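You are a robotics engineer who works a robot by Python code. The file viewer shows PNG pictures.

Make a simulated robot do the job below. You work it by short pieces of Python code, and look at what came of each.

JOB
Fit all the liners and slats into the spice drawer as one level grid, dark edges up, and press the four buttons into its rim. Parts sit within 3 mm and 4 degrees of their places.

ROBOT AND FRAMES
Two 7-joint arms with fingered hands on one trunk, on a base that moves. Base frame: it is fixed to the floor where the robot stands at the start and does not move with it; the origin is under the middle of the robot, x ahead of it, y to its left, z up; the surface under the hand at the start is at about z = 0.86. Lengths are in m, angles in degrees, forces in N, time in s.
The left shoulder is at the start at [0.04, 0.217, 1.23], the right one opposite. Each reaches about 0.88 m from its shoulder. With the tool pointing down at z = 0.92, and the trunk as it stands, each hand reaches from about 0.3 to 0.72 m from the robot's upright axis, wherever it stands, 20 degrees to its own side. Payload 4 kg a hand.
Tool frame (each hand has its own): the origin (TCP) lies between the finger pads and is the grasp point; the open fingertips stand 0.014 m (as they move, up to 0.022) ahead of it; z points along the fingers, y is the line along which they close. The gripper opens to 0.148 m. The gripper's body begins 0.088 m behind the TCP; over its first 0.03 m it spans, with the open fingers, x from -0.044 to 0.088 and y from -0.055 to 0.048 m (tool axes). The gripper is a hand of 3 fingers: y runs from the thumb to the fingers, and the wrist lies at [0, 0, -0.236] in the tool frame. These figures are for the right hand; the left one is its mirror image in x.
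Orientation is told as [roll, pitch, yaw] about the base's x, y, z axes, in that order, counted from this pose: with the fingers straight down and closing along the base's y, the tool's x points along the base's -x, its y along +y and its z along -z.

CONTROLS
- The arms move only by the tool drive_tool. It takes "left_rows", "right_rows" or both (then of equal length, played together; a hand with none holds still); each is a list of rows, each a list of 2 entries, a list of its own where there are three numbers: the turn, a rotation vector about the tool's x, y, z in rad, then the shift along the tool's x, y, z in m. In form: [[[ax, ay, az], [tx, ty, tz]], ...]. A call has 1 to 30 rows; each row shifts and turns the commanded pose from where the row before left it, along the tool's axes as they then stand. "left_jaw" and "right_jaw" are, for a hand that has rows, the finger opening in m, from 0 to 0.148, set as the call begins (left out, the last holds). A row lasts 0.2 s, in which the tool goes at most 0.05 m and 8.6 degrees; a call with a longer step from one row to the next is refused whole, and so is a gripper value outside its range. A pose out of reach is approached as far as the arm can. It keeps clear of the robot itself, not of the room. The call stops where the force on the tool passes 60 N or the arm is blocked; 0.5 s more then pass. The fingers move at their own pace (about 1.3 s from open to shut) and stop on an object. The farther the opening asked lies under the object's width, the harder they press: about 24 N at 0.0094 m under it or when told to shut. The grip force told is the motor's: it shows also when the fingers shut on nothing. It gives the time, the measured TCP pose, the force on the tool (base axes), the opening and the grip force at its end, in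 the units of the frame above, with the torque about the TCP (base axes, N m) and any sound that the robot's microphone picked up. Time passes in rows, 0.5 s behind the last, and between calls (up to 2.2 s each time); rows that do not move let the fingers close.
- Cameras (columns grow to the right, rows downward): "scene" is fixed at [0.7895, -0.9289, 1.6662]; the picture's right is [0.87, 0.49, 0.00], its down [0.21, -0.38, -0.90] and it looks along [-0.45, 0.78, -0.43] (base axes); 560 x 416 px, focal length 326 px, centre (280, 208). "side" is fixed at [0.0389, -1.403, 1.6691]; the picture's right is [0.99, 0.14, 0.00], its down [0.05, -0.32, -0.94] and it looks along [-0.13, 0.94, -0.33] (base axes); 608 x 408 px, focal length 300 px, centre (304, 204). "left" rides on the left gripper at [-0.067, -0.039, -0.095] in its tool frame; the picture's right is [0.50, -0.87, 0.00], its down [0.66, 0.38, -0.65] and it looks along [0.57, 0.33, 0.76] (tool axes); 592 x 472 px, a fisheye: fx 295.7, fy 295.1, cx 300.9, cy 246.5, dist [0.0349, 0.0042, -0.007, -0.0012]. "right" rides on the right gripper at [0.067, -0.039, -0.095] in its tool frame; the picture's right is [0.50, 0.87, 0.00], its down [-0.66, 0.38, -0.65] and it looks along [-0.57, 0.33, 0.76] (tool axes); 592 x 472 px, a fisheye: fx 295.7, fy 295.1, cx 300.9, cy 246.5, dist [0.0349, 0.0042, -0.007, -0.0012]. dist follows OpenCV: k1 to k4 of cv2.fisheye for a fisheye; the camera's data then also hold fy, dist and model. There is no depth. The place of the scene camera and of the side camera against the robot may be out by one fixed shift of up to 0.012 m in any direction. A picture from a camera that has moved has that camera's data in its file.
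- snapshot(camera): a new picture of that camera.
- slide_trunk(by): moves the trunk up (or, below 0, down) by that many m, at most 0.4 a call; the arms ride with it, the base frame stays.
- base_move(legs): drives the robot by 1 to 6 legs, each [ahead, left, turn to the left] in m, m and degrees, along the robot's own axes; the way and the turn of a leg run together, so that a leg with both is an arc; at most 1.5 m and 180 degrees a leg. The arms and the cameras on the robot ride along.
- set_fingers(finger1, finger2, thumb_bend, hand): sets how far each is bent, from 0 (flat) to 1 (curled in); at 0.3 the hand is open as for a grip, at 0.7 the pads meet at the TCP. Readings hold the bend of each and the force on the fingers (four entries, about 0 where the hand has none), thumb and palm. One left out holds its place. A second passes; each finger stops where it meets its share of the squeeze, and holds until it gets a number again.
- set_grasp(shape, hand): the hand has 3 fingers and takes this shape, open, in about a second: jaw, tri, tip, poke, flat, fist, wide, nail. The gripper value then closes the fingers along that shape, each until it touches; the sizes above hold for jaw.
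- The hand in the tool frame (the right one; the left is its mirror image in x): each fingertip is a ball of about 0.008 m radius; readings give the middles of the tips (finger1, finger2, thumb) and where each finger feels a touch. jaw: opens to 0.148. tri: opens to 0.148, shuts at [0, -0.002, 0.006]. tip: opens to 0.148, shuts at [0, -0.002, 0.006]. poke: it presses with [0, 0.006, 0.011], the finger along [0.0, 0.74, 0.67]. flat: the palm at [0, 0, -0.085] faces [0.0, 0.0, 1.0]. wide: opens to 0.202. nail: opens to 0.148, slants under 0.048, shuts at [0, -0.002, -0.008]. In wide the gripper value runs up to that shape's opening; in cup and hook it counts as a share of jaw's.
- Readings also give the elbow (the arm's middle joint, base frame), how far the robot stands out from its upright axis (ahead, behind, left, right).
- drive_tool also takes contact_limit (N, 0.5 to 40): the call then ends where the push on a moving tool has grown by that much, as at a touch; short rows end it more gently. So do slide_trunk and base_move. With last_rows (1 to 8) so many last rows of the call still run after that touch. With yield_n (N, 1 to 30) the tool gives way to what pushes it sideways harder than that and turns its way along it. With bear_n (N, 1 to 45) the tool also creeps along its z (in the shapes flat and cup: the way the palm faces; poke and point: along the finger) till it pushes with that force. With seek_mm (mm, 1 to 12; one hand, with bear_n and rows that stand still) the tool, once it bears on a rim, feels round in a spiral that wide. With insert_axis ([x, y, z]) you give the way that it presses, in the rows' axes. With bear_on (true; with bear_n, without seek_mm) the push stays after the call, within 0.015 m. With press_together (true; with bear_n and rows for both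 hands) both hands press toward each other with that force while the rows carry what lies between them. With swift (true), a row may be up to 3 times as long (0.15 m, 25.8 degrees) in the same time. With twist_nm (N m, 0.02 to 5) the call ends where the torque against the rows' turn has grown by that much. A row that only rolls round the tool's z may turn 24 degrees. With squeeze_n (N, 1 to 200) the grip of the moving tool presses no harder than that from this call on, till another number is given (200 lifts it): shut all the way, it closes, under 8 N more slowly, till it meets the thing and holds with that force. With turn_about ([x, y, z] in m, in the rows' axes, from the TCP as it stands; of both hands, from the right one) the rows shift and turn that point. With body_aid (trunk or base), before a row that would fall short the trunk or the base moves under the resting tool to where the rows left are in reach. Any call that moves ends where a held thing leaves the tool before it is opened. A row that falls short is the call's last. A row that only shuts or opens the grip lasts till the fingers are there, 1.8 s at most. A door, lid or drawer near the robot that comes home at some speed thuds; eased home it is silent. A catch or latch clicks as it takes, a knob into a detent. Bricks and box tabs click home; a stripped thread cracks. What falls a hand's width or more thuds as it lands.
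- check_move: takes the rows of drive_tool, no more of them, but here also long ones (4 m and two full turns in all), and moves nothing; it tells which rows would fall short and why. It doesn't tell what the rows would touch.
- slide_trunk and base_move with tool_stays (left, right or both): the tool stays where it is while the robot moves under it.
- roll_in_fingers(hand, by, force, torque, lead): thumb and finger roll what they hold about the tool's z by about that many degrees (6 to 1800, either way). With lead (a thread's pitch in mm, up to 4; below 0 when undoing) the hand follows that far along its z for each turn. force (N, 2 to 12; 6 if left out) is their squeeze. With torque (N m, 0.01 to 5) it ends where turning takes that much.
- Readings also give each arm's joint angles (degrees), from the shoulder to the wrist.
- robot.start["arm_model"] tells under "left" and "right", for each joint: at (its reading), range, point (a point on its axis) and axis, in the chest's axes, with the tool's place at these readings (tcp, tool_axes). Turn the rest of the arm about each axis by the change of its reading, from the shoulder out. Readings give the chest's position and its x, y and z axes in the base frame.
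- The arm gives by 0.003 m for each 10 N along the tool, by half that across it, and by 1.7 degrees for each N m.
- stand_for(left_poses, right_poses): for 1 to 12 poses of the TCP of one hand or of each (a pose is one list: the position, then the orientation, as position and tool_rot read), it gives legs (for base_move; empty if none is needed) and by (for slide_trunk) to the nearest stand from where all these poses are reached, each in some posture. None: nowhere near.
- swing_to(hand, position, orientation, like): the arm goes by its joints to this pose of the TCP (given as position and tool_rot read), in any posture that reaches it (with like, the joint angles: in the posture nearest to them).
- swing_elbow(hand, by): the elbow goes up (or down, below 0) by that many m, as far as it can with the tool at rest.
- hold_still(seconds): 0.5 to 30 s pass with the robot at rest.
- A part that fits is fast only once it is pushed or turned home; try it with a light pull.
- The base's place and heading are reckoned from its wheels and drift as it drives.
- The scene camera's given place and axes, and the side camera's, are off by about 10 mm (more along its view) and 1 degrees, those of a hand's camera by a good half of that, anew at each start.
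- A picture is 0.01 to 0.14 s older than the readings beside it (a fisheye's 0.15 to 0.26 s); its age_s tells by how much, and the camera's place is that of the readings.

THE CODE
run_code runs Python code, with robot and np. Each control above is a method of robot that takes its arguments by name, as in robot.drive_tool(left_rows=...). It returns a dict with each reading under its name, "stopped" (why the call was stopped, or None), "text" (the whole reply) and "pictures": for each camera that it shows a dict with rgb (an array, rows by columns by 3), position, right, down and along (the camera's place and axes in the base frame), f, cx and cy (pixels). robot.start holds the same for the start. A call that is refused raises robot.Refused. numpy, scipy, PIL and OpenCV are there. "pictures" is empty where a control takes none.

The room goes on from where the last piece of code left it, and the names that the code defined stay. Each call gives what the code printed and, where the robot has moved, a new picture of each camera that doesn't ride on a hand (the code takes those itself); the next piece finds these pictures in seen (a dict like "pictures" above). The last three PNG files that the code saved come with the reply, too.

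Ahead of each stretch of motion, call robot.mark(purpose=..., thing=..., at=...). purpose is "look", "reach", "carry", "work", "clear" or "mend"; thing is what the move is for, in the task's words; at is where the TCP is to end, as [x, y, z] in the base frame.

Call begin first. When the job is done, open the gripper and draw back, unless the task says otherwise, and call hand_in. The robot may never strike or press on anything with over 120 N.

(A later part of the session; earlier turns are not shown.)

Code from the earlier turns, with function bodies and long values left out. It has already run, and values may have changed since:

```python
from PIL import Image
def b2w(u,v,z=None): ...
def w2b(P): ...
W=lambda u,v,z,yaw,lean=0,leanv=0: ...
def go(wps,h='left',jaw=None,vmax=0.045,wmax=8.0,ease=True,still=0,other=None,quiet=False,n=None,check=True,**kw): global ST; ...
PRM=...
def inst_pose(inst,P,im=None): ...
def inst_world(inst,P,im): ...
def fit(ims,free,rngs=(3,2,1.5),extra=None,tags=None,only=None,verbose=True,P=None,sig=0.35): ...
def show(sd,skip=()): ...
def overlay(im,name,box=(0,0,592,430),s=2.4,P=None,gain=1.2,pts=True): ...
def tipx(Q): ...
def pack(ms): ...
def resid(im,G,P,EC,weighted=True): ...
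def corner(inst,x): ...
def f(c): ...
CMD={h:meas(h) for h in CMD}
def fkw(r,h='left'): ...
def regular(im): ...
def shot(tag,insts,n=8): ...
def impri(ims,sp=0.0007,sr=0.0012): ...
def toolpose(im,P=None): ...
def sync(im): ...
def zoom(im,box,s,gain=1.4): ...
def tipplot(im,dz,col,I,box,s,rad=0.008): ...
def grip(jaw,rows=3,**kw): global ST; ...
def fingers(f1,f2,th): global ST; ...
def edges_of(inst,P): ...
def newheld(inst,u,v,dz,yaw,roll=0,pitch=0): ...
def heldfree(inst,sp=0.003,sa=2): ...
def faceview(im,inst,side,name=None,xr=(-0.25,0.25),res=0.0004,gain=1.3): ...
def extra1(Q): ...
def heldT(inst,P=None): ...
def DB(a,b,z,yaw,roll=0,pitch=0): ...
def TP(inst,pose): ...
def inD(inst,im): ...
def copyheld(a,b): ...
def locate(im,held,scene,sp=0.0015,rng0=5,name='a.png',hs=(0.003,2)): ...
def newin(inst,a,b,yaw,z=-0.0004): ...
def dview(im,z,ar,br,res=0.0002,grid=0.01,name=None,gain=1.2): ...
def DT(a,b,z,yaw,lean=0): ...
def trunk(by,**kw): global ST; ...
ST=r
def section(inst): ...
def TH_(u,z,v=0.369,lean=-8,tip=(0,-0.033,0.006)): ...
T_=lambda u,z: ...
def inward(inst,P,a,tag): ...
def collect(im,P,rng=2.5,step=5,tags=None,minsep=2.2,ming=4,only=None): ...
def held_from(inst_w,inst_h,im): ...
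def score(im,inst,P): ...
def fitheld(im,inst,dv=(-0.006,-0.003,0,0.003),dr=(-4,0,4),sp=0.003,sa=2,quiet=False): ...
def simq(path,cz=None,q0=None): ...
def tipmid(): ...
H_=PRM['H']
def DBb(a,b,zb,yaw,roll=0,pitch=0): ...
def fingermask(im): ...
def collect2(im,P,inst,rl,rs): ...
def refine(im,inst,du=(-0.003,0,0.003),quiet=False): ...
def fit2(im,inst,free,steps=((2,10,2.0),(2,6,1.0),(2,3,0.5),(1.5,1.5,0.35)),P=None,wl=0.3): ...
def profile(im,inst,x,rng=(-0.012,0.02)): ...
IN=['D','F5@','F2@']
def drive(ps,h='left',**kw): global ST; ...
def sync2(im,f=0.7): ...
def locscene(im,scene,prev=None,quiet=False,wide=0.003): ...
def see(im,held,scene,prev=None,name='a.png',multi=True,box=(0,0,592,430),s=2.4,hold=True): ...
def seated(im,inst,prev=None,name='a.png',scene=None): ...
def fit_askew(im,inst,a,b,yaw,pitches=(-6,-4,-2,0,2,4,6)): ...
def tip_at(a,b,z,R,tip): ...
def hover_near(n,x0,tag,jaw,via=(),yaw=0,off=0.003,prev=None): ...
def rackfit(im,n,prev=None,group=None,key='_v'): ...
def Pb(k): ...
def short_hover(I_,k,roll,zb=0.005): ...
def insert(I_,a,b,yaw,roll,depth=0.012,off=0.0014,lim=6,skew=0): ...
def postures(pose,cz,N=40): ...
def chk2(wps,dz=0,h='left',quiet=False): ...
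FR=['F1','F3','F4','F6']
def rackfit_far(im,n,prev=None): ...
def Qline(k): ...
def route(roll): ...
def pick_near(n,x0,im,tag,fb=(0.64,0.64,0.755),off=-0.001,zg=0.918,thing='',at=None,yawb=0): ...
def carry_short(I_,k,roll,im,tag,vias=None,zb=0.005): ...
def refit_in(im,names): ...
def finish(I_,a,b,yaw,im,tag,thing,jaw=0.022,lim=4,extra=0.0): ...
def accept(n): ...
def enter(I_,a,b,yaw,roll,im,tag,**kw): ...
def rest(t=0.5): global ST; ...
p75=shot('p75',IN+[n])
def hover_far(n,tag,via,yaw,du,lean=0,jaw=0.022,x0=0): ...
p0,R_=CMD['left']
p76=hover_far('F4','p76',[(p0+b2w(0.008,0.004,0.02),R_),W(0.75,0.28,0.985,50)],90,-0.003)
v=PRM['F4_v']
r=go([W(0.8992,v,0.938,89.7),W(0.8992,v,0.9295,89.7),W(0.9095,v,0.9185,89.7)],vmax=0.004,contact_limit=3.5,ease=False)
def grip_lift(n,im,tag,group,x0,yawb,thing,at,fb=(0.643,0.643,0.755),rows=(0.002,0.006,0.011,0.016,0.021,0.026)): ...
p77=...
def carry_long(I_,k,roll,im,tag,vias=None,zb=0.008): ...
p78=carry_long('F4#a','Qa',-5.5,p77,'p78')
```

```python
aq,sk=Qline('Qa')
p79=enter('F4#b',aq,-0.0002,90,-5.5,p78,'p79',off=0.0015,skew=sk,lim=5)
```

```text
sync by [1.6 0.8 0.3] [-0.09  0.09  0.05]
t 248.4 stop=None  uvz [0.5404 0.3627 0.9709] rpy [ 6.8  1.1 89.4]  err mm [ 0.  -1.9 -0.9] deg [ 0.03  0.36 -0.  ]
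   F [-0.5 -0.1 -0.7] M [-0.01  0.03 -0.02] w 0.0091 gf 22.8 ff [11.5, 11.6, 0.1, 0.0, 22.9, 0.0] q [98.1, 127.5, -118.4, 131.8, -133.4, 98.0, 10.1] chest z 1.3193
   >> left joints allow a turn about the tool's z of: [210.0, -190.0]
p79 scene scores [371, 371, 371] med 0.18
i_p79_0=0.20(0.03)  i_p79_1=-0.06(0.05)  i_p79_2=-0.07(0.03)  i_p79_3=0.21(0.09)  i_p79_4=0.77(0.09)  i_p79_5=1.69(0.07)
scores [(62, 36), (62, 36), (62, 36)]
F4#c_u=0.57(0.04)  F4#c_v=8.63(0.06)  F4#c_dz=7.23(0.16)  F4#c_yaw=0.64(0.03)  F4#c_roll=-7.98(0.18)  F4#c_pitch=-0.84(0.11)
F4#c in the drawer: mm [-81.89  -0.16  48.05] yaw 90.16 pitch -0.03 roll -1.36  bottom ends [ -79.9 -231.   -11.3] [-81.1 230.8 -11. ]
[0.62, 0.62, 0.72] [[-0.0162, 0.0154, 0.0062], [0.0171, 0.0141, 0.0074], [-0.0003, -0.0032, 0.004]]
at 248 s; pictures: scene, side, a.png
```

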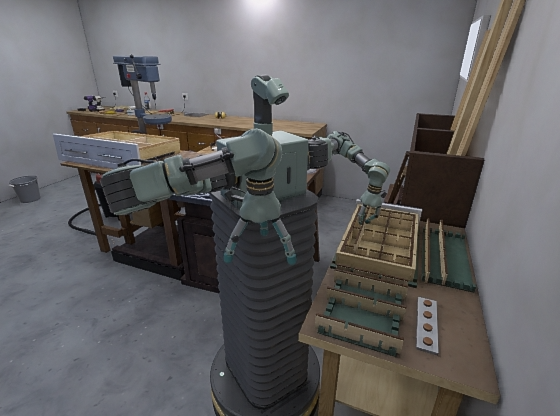

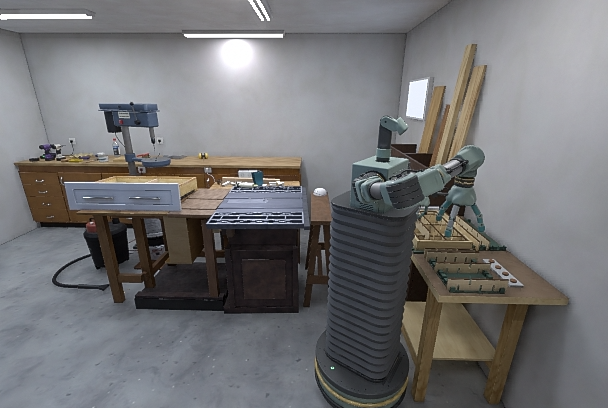

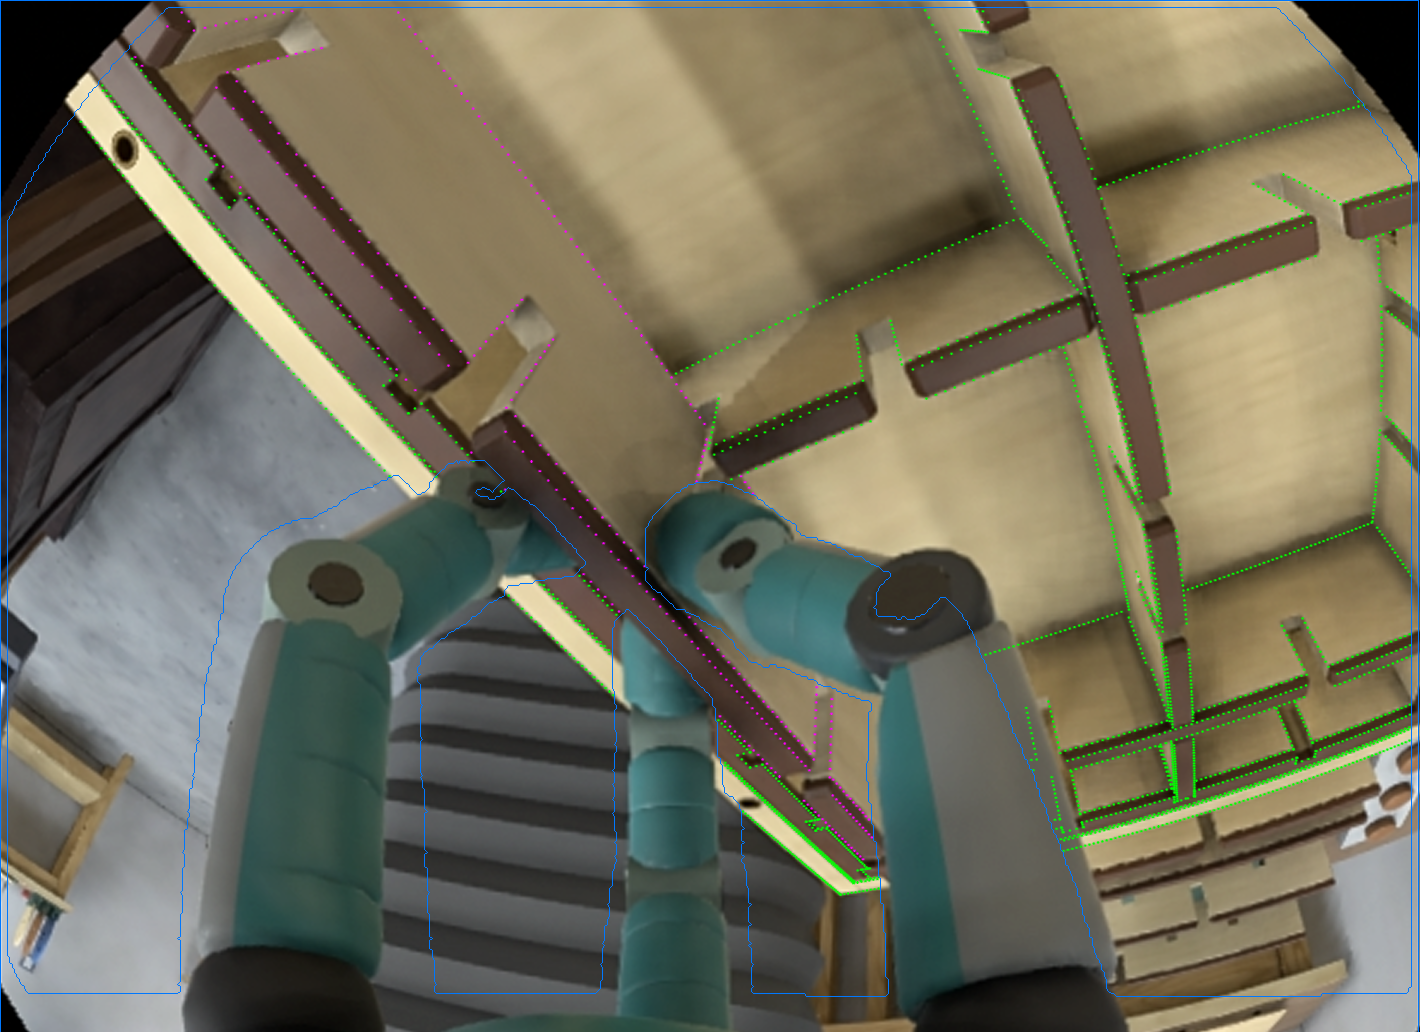

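```python
def finish(I_,a,b,yaw,im,tag,thing,jaw=0.022,lim=4,extra=0.0):
    sync2(im,0.7)
    top=PRM[I_+'_dz']+0.0150+extra
    r=go([TP(I_,DBb(a,b,top-H_,yaw))],vmax=0.005,wmax=1,contact_limit=lim,ease=False)
    if r['stopped']:
        J_=I_[:3]+'e'; copyheld(I_,J_); im2=shot(tag,IN+[J_]); see(im2,J_,IN,im); return im2
    robot.mark(purpose='clear',thing=thing,at=[float(x) for x in CMD['left'][0]])
    r=grip(jaw,4); n=I_[:2]+'@'; newin(n,a,b,yaw)
    im2=shot(tag,IN+[n]); locscene(im2,IN,im)
    fit_askew(im2,n,a,b,round(yaw/90)*90,(-4,-2,0,2,4) if abs(yaw)<45 else (-3,-1.5,0,1.5,3)); overlay(im2,'a.png',gain=1.3); return im2
p80=finish('F4#c',aq,-0.0002,90.05,p79,'p80','long slat with four upper slots')
```

```text
sync by [ 0.4 -0.1  0.6] [ 0.18  0.12 -0.06]
t 250.0 stop=None  uvz [0.541  0.3628 0.9462] rpy [ 7.5  0.9 89.4]  err mm [-0.7 -1.6 -0.5] deg [ 0.02 -0.48  0.18]
   F [-1.4  0.8 -1.1] M [-0.01  0.04 -0.01] w 0.0091 gf 23.5 ff [11.6, 11.9, 0.0, 0.0, 22.5, 0.0] q [100.3, 126.0, -123.9, 129.4, -134.6, 95.4, 11.4] chest z 1.3167
   >> left joints allow a turn about the tool's z of: [210.0, -190.0]
t 251.3 stop=None  uvz [0.5403 0.3627 0.9474] rpy [ 8.   1.1 89.4]  err mm [-1.4 -1.7  0.7] deg [-0.18  0.03  0.17]
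   F [-0.2 -0.1  3.8] M [-0.02 -0.03  0.  ] w 0.0239 gf 0.1 ff [0.0, 0.1, 0.0, 0.0, 3.5, 0.1] q [100.2, 125.7, -123.8, 129.0, -133.9, 95.6, 11.0] chest z 1.3166
   >> left joints allow a turn about the tool's z of: [210.0, -190.0]
   tips [[-0.0175, 0.0119, 0.0063], [0.0176, 0.011, 0.0056], [-0.0005, -0.016, 0.0046]] touch [None, None, [0.0007, -0.0178, 0.0126]] mean F [-0.49  0.08  0.26]
p80 scene scores [413, 412, 412] med 0.19
i_p80_0=0.19(0.03)  i_p80_1=0.10(0.04)  i_p80_2=-0.11(0.02)  i_p80_3=0.42(0.07)  i_p80_4=0.55(0.06)  i_p80_5=0.43(0.05)
[115, 115, 115, 111, 33]
F4@ in the drawer: mm [-81.34  -0.24  -0.92] yaw 90.09 pitch 0.27 roll -0.19  bottom ends [ -80.8 -231.4  -59. ] [-81.5 230.4 -61.2]
at 252 s; pictures: scene, side, a.png
```

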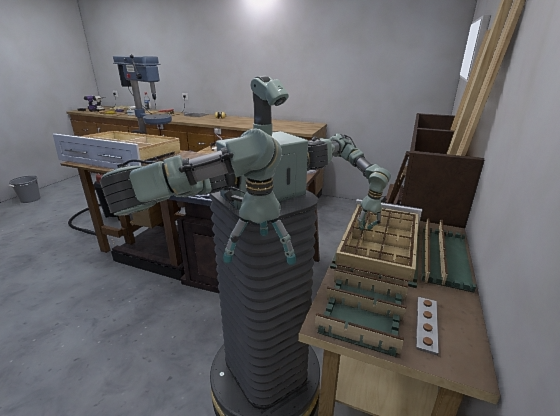

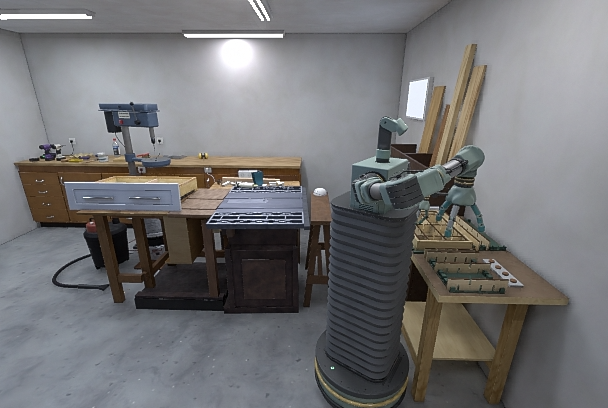

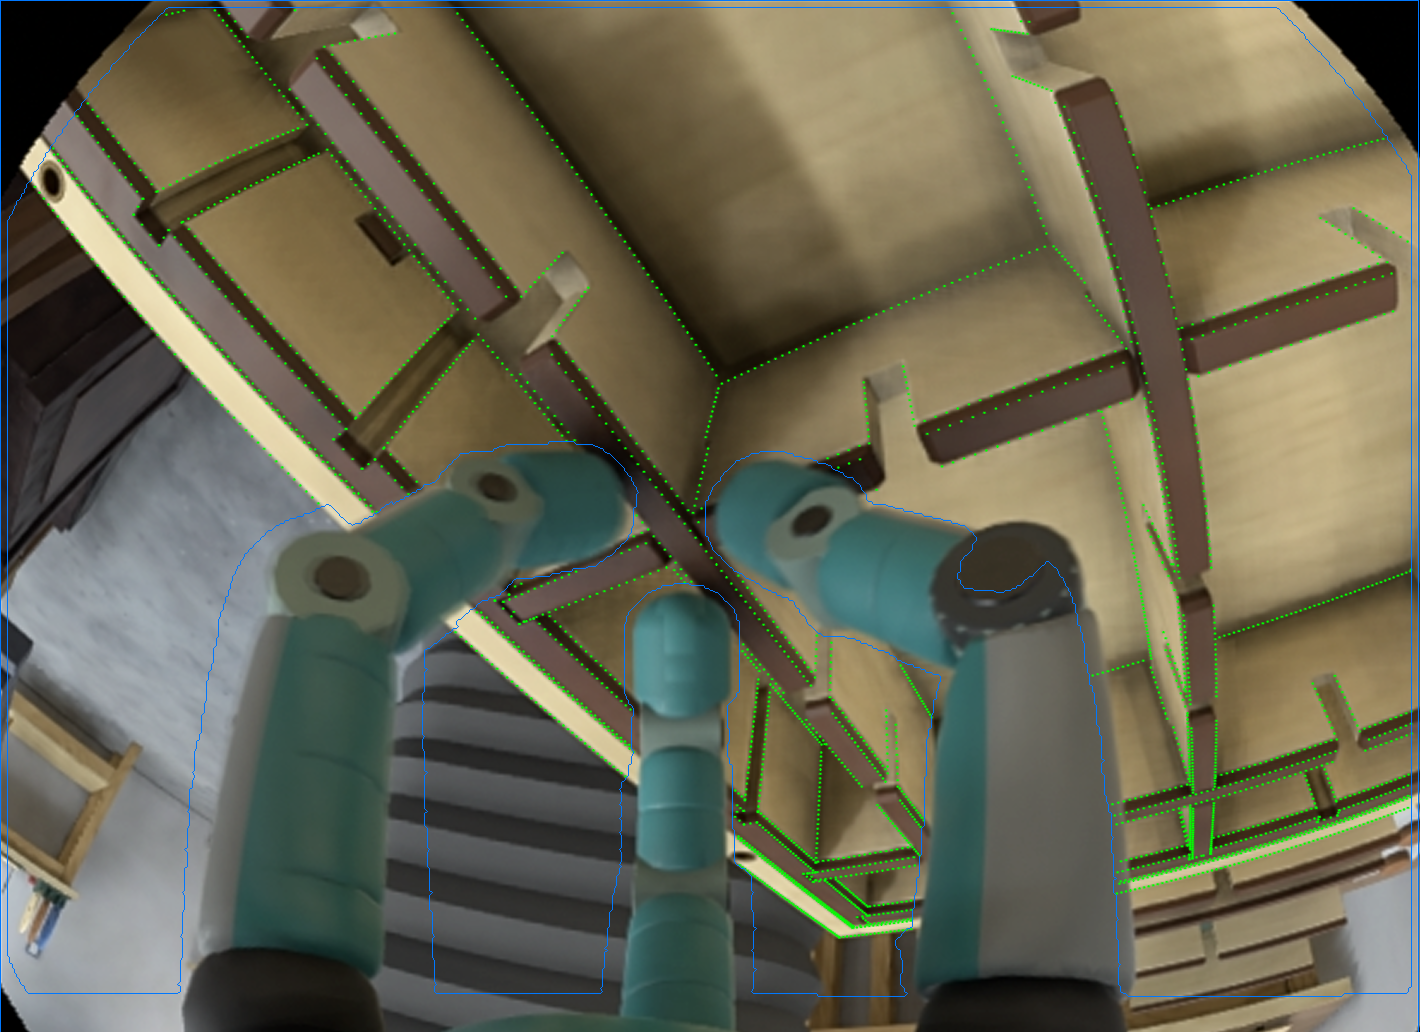

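```python
accept('F4@'); sync2(p80,0.4)
robot.mark(purpose='reach',thing='short slat with two upper slots',at=[float(x) for x in b2w(0.6133,0.047,0.918)])
p0,R_=CMD['left']
p81=hover_near('N9',0.0,'p81',0.022,via=[(p0+b2w(0.004,-0.002,0.02),R_),W(0.61,0.27,0.98,55),W(0.635,0.16,0.978,20)],off=0.0035)
```

```text
sync by [ 0.  -0.2  0.6] [0.02 0.02 0.02]
t 255.1 stop=None  uvz [0.6131 0.0489 0.9477] rpy [ 0.1  0.  -0.3]  err mm [-0.2 -1.4  0.7] deg [ 0.1  -0.   -0.15]
   F [ 0.3 -0.   0.1] M [ 0.02  0.05 -0.02] w 0.0216 gf 0.0 ff [0.0, 0.0, 0.1, 0.0, 0.0, 0.0] q [92.0, 59.4, -122.6, 133.7, -134.8, 79.9, -0.5] chest z 1.3096
   >> left joints allow a turn about the tool's z of: [180.0, -210.0]
p81 scene scores [496, 495, 495] med 0.23
i_p81_0=0.91(0.03)  i_p81_1=-0.19(0.03)  i_p81_2=-0.01(0.02)  i_p81_3=-0.30(0.08)  i_p81_4=-0.58(0.05)  i_p81_5=-0.05(0.04)
N1 -240.7 roll 2.0; N5 -96.7 roll -2.0; N8 11.3 roll 0.9; N9 48.6 roll 0.6;
[[-0.0161, 0.01, 0.0063], [0.0166, 0.0102, 0.0064], [-0.0001, -0.019, 0.0058]]
at 255 s; pictures: scene, side, a.png
```

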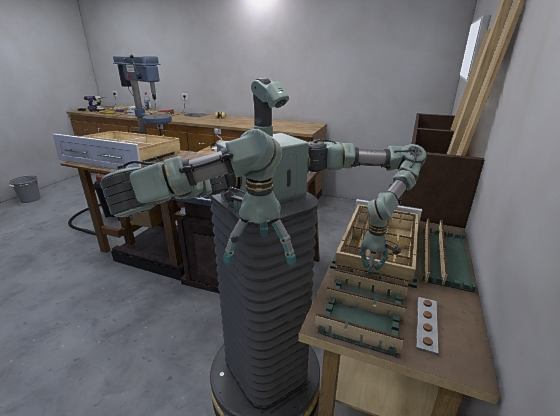

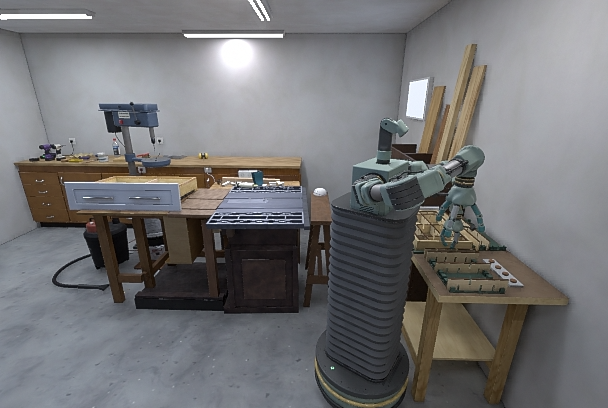

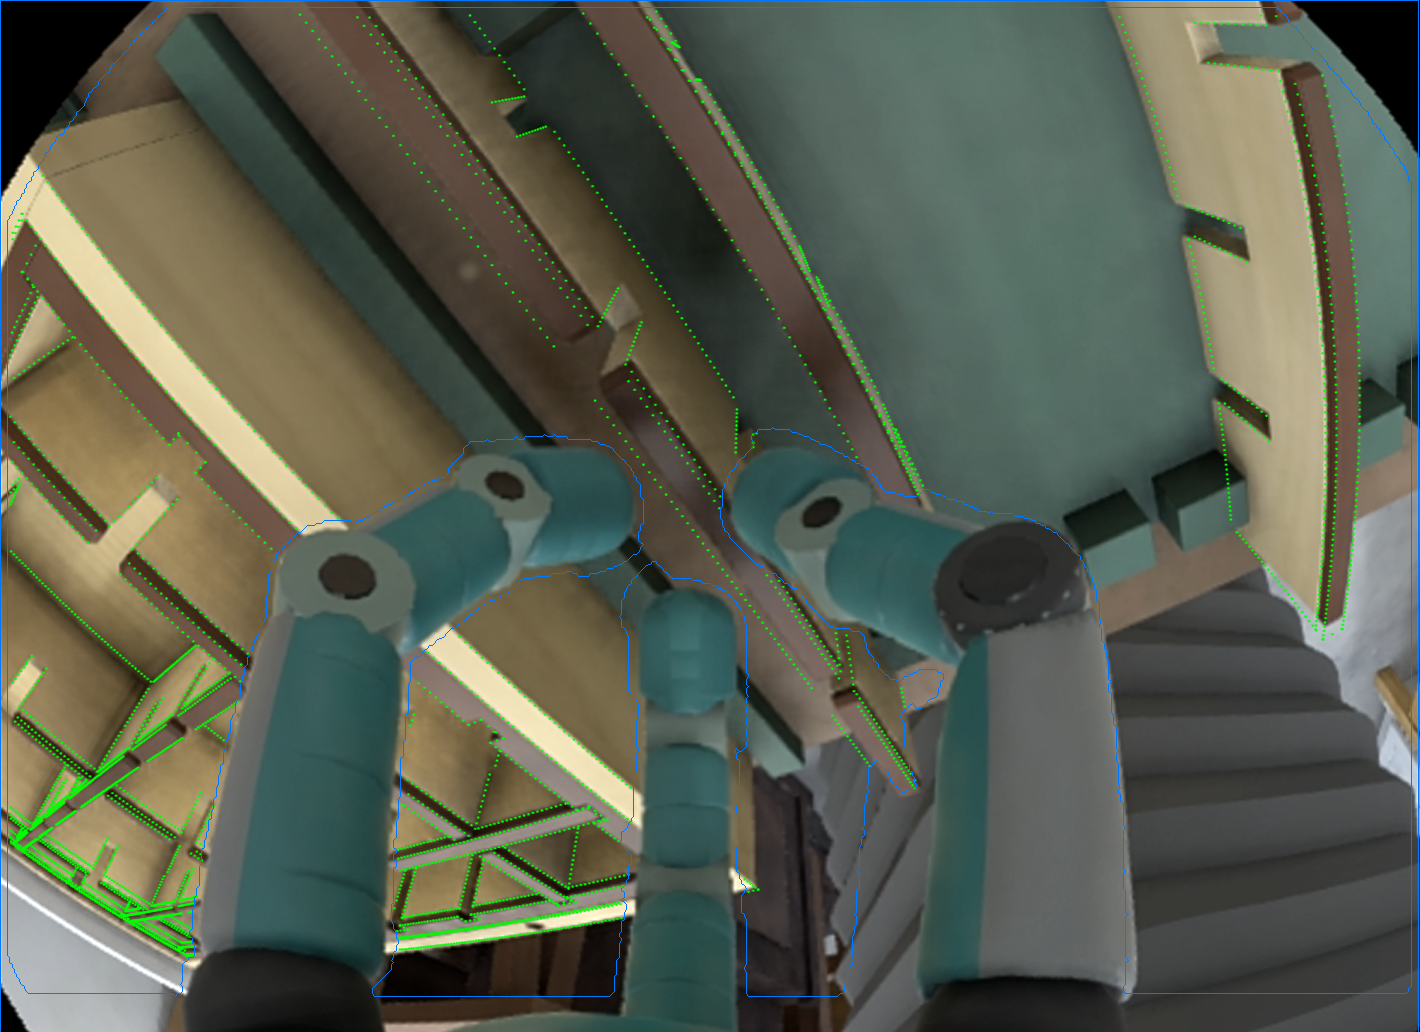

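```python
PRM['N9_v']=0.0468; PRM['N9_roll']=0; PRM['N8_v']=0.0110; PRM['N8_roll']=0
locscene(p81,IN+['N8','N9'],None); overlay(p81,'a.png',gain=1.4); print(w2b(toolpose(p81)[0]))
```

```text
p81 scene scores [442, 441] med 0.18
i_p81_0=0.23(0.03)  i_p81_1=-0.20(0.04)  i_p81_2=-0.02(0.03)  i_p81_3=-0.25(0.19)  i_p81_4=-1.01(0.05)  i_p81_5=1.62(0.09)
[0.6129 0.0485 0.9489]
at 255 s; pictures: a.png
```

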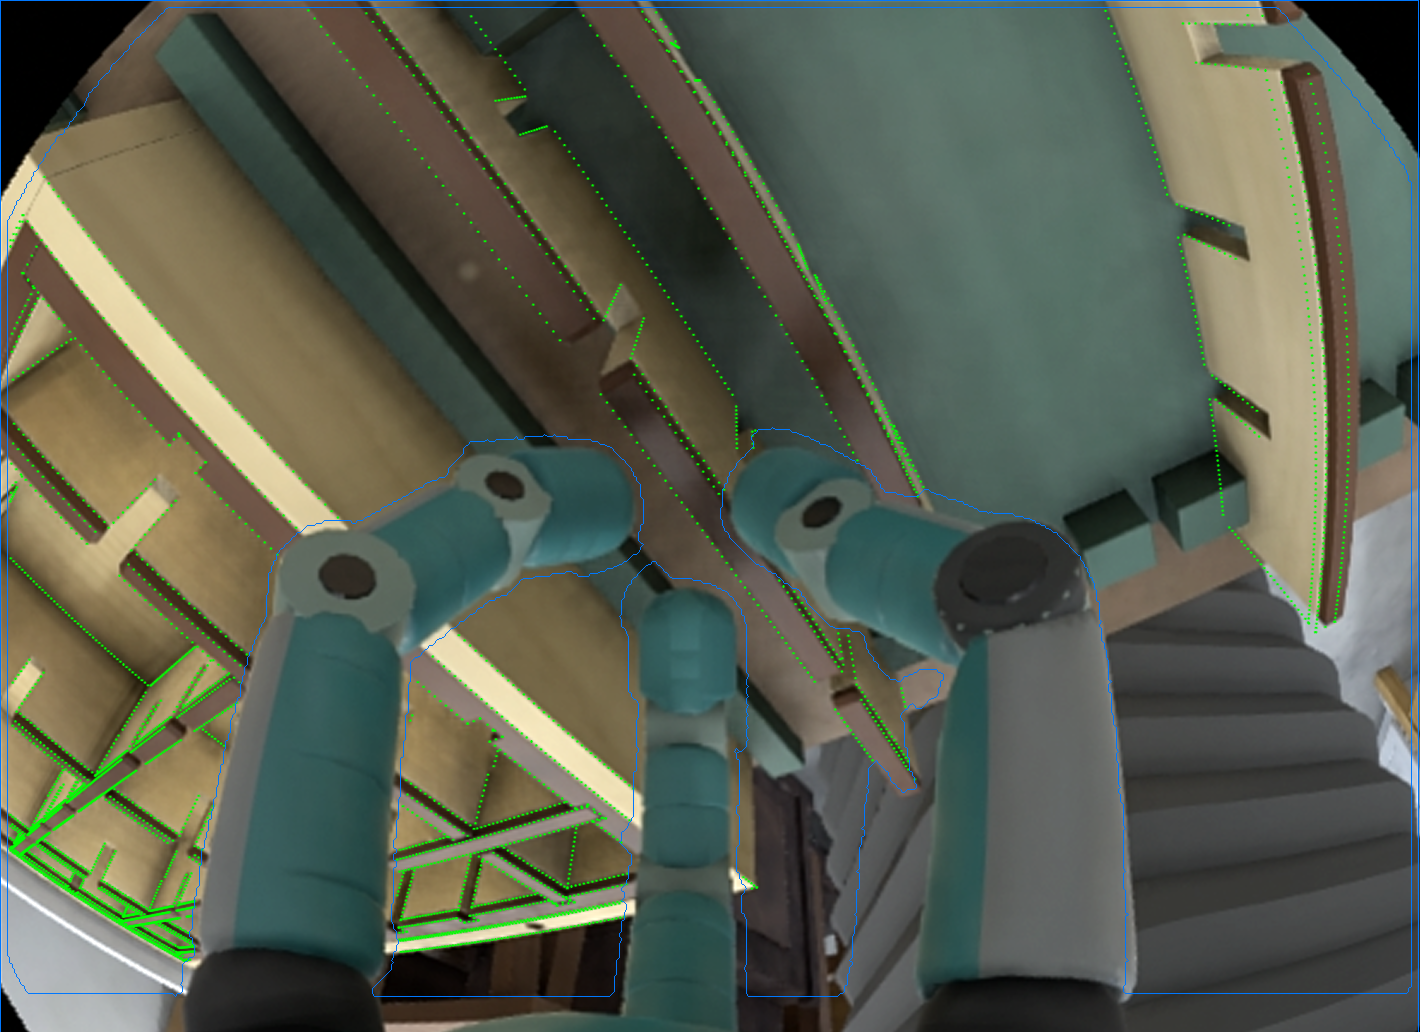

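```python
PRM['N5_v']=-0.1002; PRM['N5_roll']=-3.5
p82=pick_near('N9',0.0,p81,'p82',fb=(0.643,0.643,0.755),off=0.0,zg=0.9185,thing='short slat with two upper slots',at=DT(0,PRM['P5'],0.015,180)[0],yawb=180)
```

```text
sync by [-0.3 -1.3  1.3] [ 0.19 -0.18 -0.13]
t 257.0 stop=None  uvz [0.6131 0.0463 0.918 ] rpy [-0.1  0.  -0.2]  err mm [-0.2 -0.5 -0.5] deg [-0.1   0.   -0.05]
   F [-0.4  1.1  1.1] M [-0.05  0.02 -0.01] w 0.0215 gf 0.1 ff [0.1, 0.1, 0.1, 0.1, 1.6, 0.1] q [87.1, 57.8, -122.7, 130.6, -137.9, 76.9, 1.3] chest z 1.3096
   >> left joints allow a turn about the tool's z of: [180.0, -210.0]
t 258.1 stop=None  uvz [0.6129 0.0459 0.9176] rpy [ 0.  -0.1 -0.3]  err mm [-0.5 -0.9 -0.9] deg [-0.   -0.1  -0.15]
   F [ 0.3 -0.2  0.6] M [ 0.01 -0.01  0.02] w 0.0108 gf 8.2 ff [4.1, 4.1, 0.0, 0.0, 8.1, 0.0] q [87.0, 57.7, -122.7, 130.6, -138.0, 76.9, 1.4] chest z 1.3096
   bend [0.64, 0.64, 0.68] tips [[-0.0175, 0.0087, 0.0059], [0.0171, 0.0092, 0.005], [-0.0006, -0.01, 0.0059]] touch [[-0.0163, 0.0026, 0.0062], [0.0176, 0.0034, 0.006], [0.0001, -0.0045, 0.0049]]
relief -0.23459252003628328
t 260.7 stop=None  uvz [0.6133 0.048  0.9964] rpy [ 0.  -0.1 -0.2]  err mm [-0.   1.4 -0.1] deg [-0.   -0.1  -0.05]
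   F [ 0.3 -0.8 -0.9] M [ 0.02 -0.   -0.01] w 0.011 gf 8.1 ff [3.8, 4.1, 0.0, 0.1, 7.9, 0.0] q [98.2, 61.3, -119.0, 136.8, -128.9, 85.8, -4.4] chest z 1.3096
   >> left joints allow a turn about the tool's z of: [180.0, -190.0]
[0.64, 0.65, 0.68] [[-0.0177, 0.0077, 0.006], [0.0174, 0.0084, 0.005], [0.0003, -0.0106, 0.0057]] [[-0.017, 0.0024, 0.0063], [0.0174, 0.0022, 0.005], [-0.0002, -0.0053, 0.0058]]
p82 scene scores [473, 473] med 0.19
i_p82_0=0.08(0.02)  i_p82_1=-0.05(0.05)  i_p82_2=0.05(0.02)  i_p82_3=0.90(0.13)  i_p82_4=-1.08(0.08)  i_p82_5=-0.49(0.06)
scores [(69, 26), (69, 26), (68, 26)]
N9#a_u=0.69(0.09)  N9#a_v=-1.84(0.09)  N9#a_dz=7.11(0.30)  N9#a_yaw=180.24(0.04)  N9#a_roll=-4.44(0.10)  N9#a_pitch=-1.58(0.13)
N9#a in the drawer: mm [   1.35 -320.57   69.67] yaw -179.61 pitch -1.41 roll -4.51  bottom ends [ 131.4 -315.     7.4] [-131.6 -316.8   13.9]
at 261 s; pictures: scene, side, a.png
```

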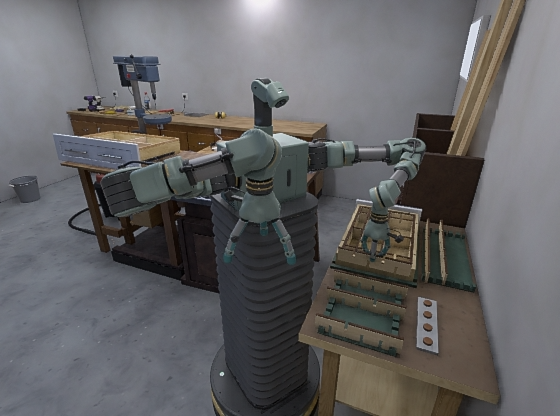

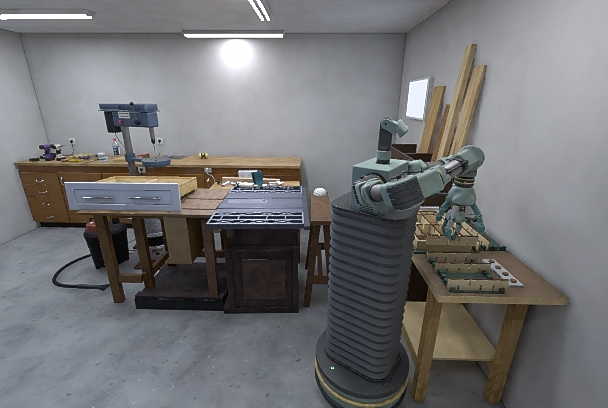

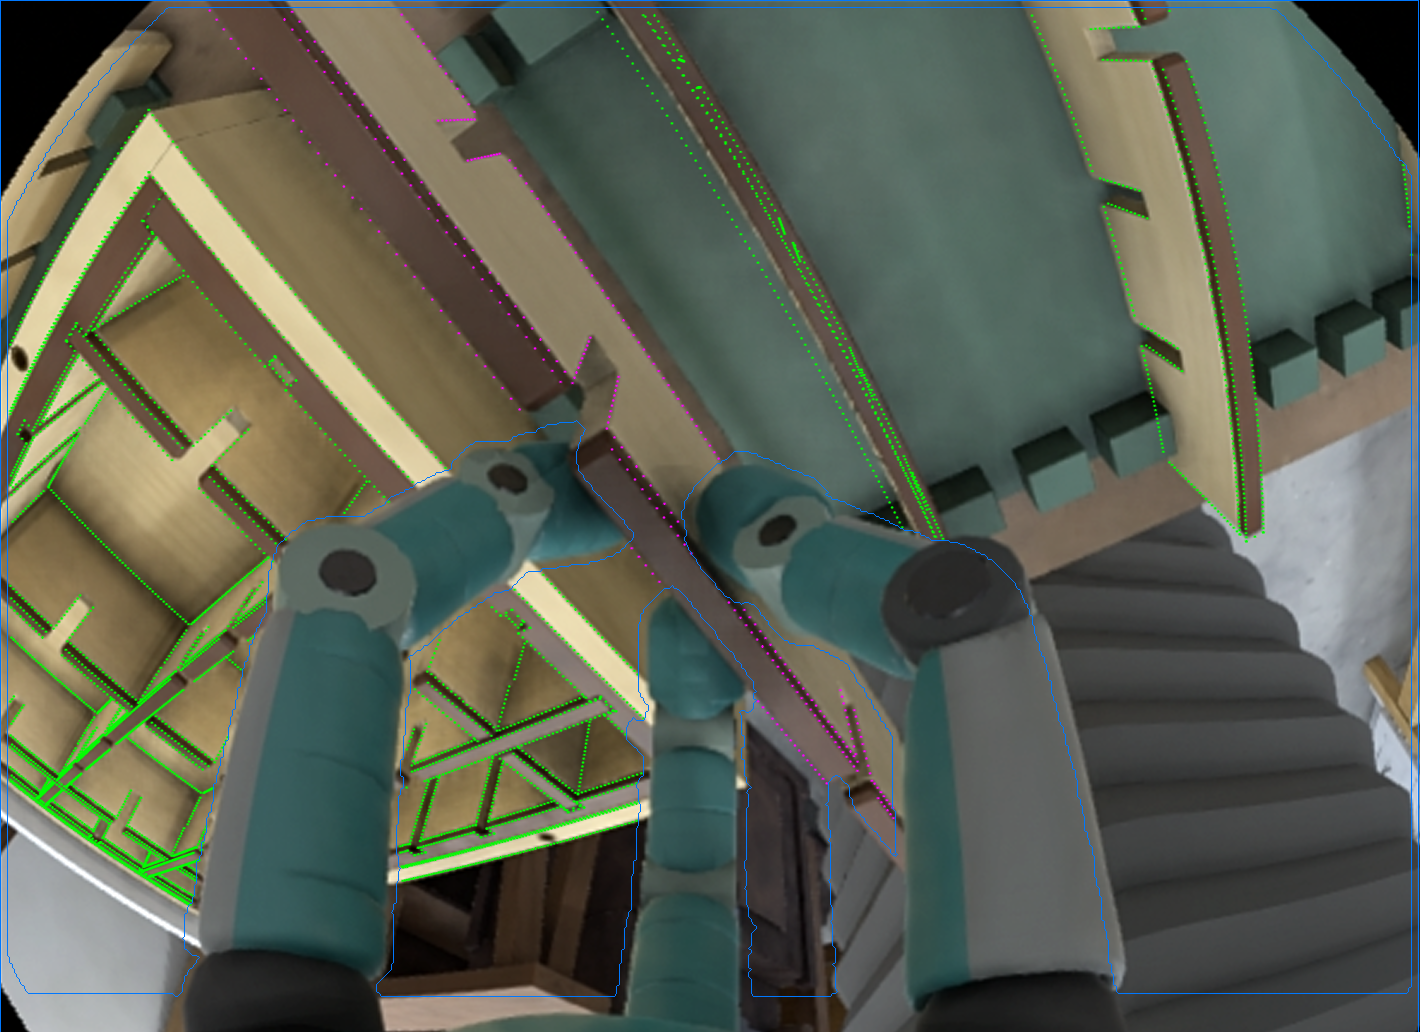

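```python
I_='N9#a'
vias=[W(0.628,0.075,1.012,18),W(0.645,0.15,1.012,70),W(0.638,0.22,1.012,125),TP(I_,DBb(0.004,PRM['P5']-0.012,0.018,-4,roll=-5))]
p83=carry_short(I_,'P5',-5.5,p82,'p83',vias=vias,zb=0.007)
refit_in(p83,['N3@','N7@','N4@','F6@','N6@','N2@','F4@']); inD('N9#b',p83)
```

```text
sync by [ 0.4 -0.2 -0.7] [ 0.04 -0.1  -0.01]
t 265.9 stop=None  uvz [0.6143 0.3013 0.9887] rpy [  1.5  -1.8 179.7]  err mm [-1.2  1.6 -2.9] deg [-0.44  0.23  0.29]
   F [ 0.3  0.8 -0.3] M [ 0.02 -0.03 -0.02] w 0.0111 gf 8.0 ff [3.6, 4.1, 0.0, 0.0, 7.8, 0.1] q [99.8, 112.7, -116.7, 131.3, -131.0, 94.7, 115.7] chest z 1.3171
   >> left joints allow a turn about the tool's z of: [300.0, -90.0]
p83 scene scores [476, 475] med 0.20
i_p83_0=-0.01(0.03)  i_p83_1=0.28(0.04)  i_p83_2=-0.60(0.02)  i_p83_3=-2.51(0.07)  i_p83_4=-2.47(0.10)  i_p83_5=2.57(0.07)
scores [(51, 25), (51, 25), (51, 23)]
N9#b_u=-0.44(0.08)  N9#b_v=0.71(0.17)  N9#b_dz=1.28(0.38)  N9#b_yaw=179.76(0.05)  N9#b_roll=-2.27(0.42)  N9#b_pitch=-0.08(0.14)
N9#b in the drawer: mm [ -2.64 -65.9   59.14] yaw -0.83 pitch 2.00 roll -3.69  bottom ends [-136.2  -67.8    4.7] [126.7 -71.6  -4.5]
[0.64, 0.65, 0.68] [[-0.0177, 0.0077, 0.006], [0.0174, 0.0084, 0.005], [0.0003, -0.012, 0.0062]]
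p83 668 median |r| 0.14 px
N3@ a0.7 b-232.7 y0.02  N7@ a1.0 b232.6 y0.00  N4@ a0.7 b-8.2 y0.03  F6@ a17.0 b0.1 y-0.00  N6@ a0.3 b167.1 y-0.04  N2@ a0.5 b-175.3 y-0.02  F4@ a-81.2 b-0.3 y0.03
N9#b in the drawer: mm [ -2.64 -65.73  59.21] yaw -0.84 pitch 1.99 roll -3.72  bottom ends [-136.2  -67.6    4.7] [126.7 -71.5  -4.4]
at 266 s; pictures: scene, side, a.png
```

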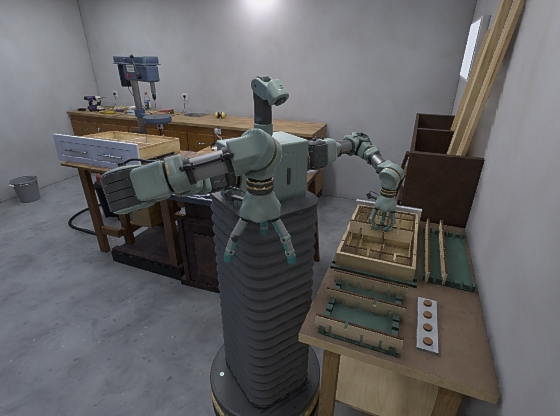

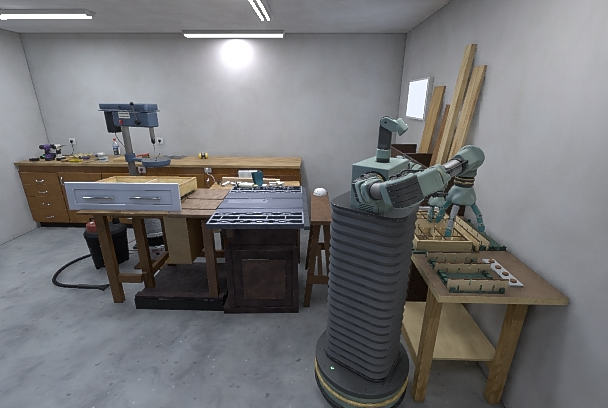

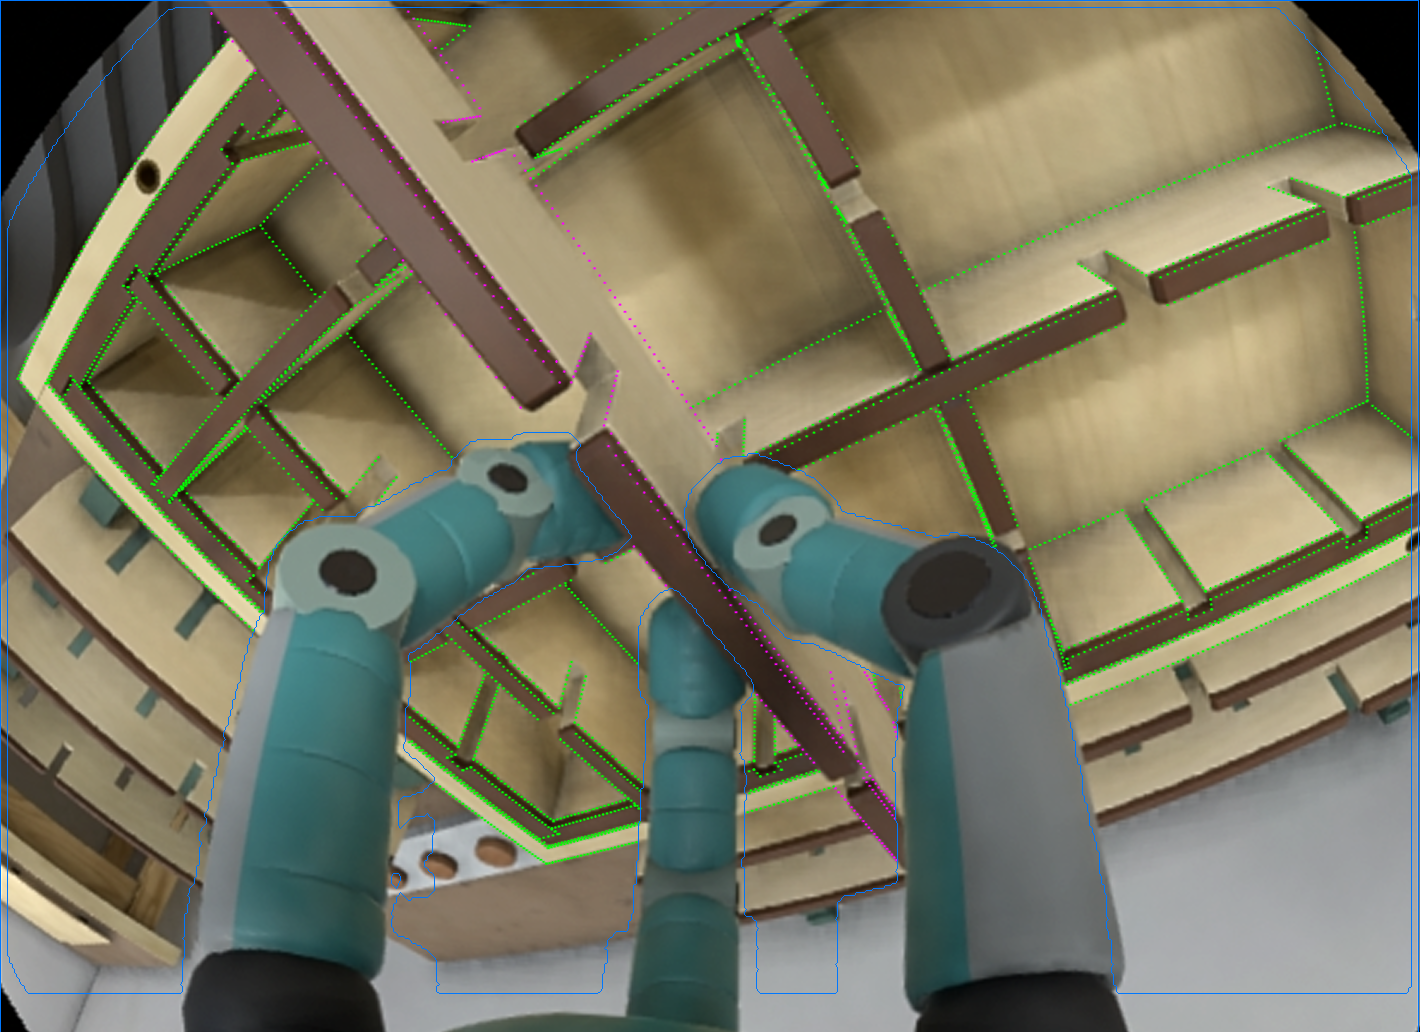

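```python
copyheld('N9#a','N9#b')
sd,sc_,n_=fit2(p83,'N9#b',heldfree('N9#b',0.0007,0.5),steps=((2,2.5,0.5),(1.5,1.5,0.35))); show(sd); print(sc_,n_)
locscene(p83,IN); inD('N9#b',p83)
I1=overlay(p83,'a.png',box=(150,0,400,380),s=2.6,gain=1.3); I2=overlay(p82,'a.png',box=(150,0,400,380),s=2.6,gain=1.5); Image.fromarray(np.hstack([I1,I2])).save('a.png')
```

```text
N9#b_u=0.98(0.08)  N9#b_v=-2.03(0.09)  N9#b_dz=6.45(0.25)  N9#b_yaw=180.50(0.04)  N9#b_roll=-4.61(0.13)  N9#b_pitch=-1.60(0.12)
62.050297434705904 26
p83 scene scores [515, 514] med 0.14
i_p83_0=-0.05(0.03)  i_p83_1=0.27(0.04)  i_p83_2=-0.61(0.02)  i_p83_3=-2.54(0.07)  i_p83_4=-2.30(0.08)  i_p83_5=2.64(0.06)
N9#b in the drawer: mm [ -3.85 -62.84  64.35] yaw -0.06 pitch 0.49 roll -6.04  bottom ends [-135.9  -68.9    6.6] [127.2 -69.2   4.4]
at 266 s; pictures: a.png
```

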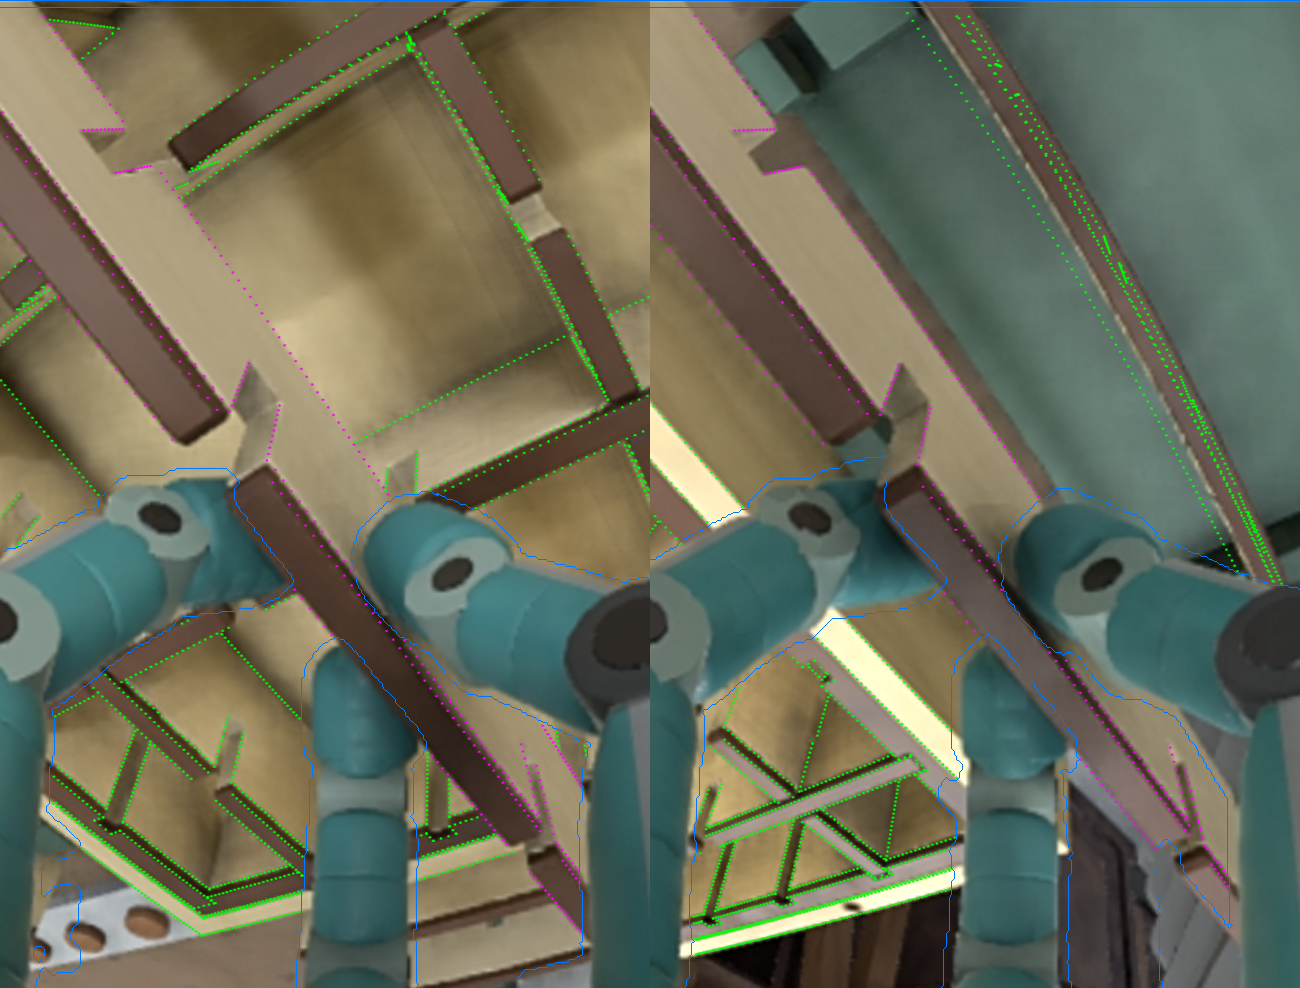

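```python
def see(im,held,scene,prev=None,name='a.png',multi=True,box=(0,0,592,430),s=2.4,hold=True):
    locscene(im,scene,prev)
    if hold:
        ks=list(heldfree(held)); base={k:PRM[k] for k in ks}; res=[]
        sd,sc_,n_=fit2(im,held,heldfree(held,0.001,0.7),steps=((2,3,0.6),(2,2,0.4),(1.5,1.5,0.35))); res.append((sc_+1,{k:PRM[k] for k in ks},sd))
        PRM.update(base)
        if multi: fitheld(im,held,dv=(-0.002,0,0.002),dr=(-4,0,4),quiet=True,sp=0.002,sa=1)
        refine(im,held,du=(-0.002,0,0.002),quiet=True)
        sd,sc_,n_=fit2(im,held,heldfree(held,0.001,0.7),steps=((1.5,1.5,0.35),)); res.append((sc_,{k:PRM[k] for k in ks},sd))
        print('held scores',[round(x[0]) for x in res]); b=max(res,key=lambda x:x[0]); PRM.update(b[1]); show(b[2])
    inD(held,im); overlay(im,name,box=box,s=s,gain=1.3)
p84=enter('N9#b',0.0003,PRM['P5']-0.0002,0,-5.5,p83,'p84')
```

```text
sync by [-3.5  0.3 -0.8] [-0.34  0.46 -0.29]
t 268.7 stop=None  uvz [0.6197 0.2978 0.9714] rpy [ -3.   -1.2 179.6]  err mm [ 3.8  0.9 -2. ] deg [-0.23 -0.42  0.33]
   F [-0.9  0.1 -0.1] M [ 0.01 -0.02 -0.01] w 0.0111 gf 8.3 ff [3.7, 4.4, 0.0, 0.1, 7.8, 0.0] q [98.7, 108.0, -121.0, 131.6, -136.1, 93.6, 122.3] chest z 1.3171
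   >> left joints allow a turn about the tool's z of: [310.0, -80.0]
p84 scene scores [571, 570, 569] med 0.15
i_p84_0=-0.34(0.03)  i_p84_1=0.15(0.03)  i_p84_2=-0.02(0.02)  i_p84_3=-3.45(0.05)  i_p84_4=-0.04(0.07)  i_p84_5=2.64(0.05)
held scores [65, 48]
N9#c_u=1.02(0.09)  N9#c_v=-2.51(0.10)  N9#c_dz=6.24(0.28)  N9#c_yaw=180.25(0.04)  N9#c_roll=-6.23(0.12)  N9#c_pitch=-1.93(0.13)
N9#c in the drawer: mm [  0.3  -64.18  47.38] yaw 0.08 pitch -0.54 roll -3.56  bottom ends [-130.7  -68.   -12.9] [132.4 -67.7 -10.5]
[0.64, 0.65, 0.69] [[-0.0177, 0.0077, 0.006], [0.0174, 0.0084, 0.005], [0.0003, -0.012, 0.0062]]
at 269 s; pictures: scene, side, a.png
```

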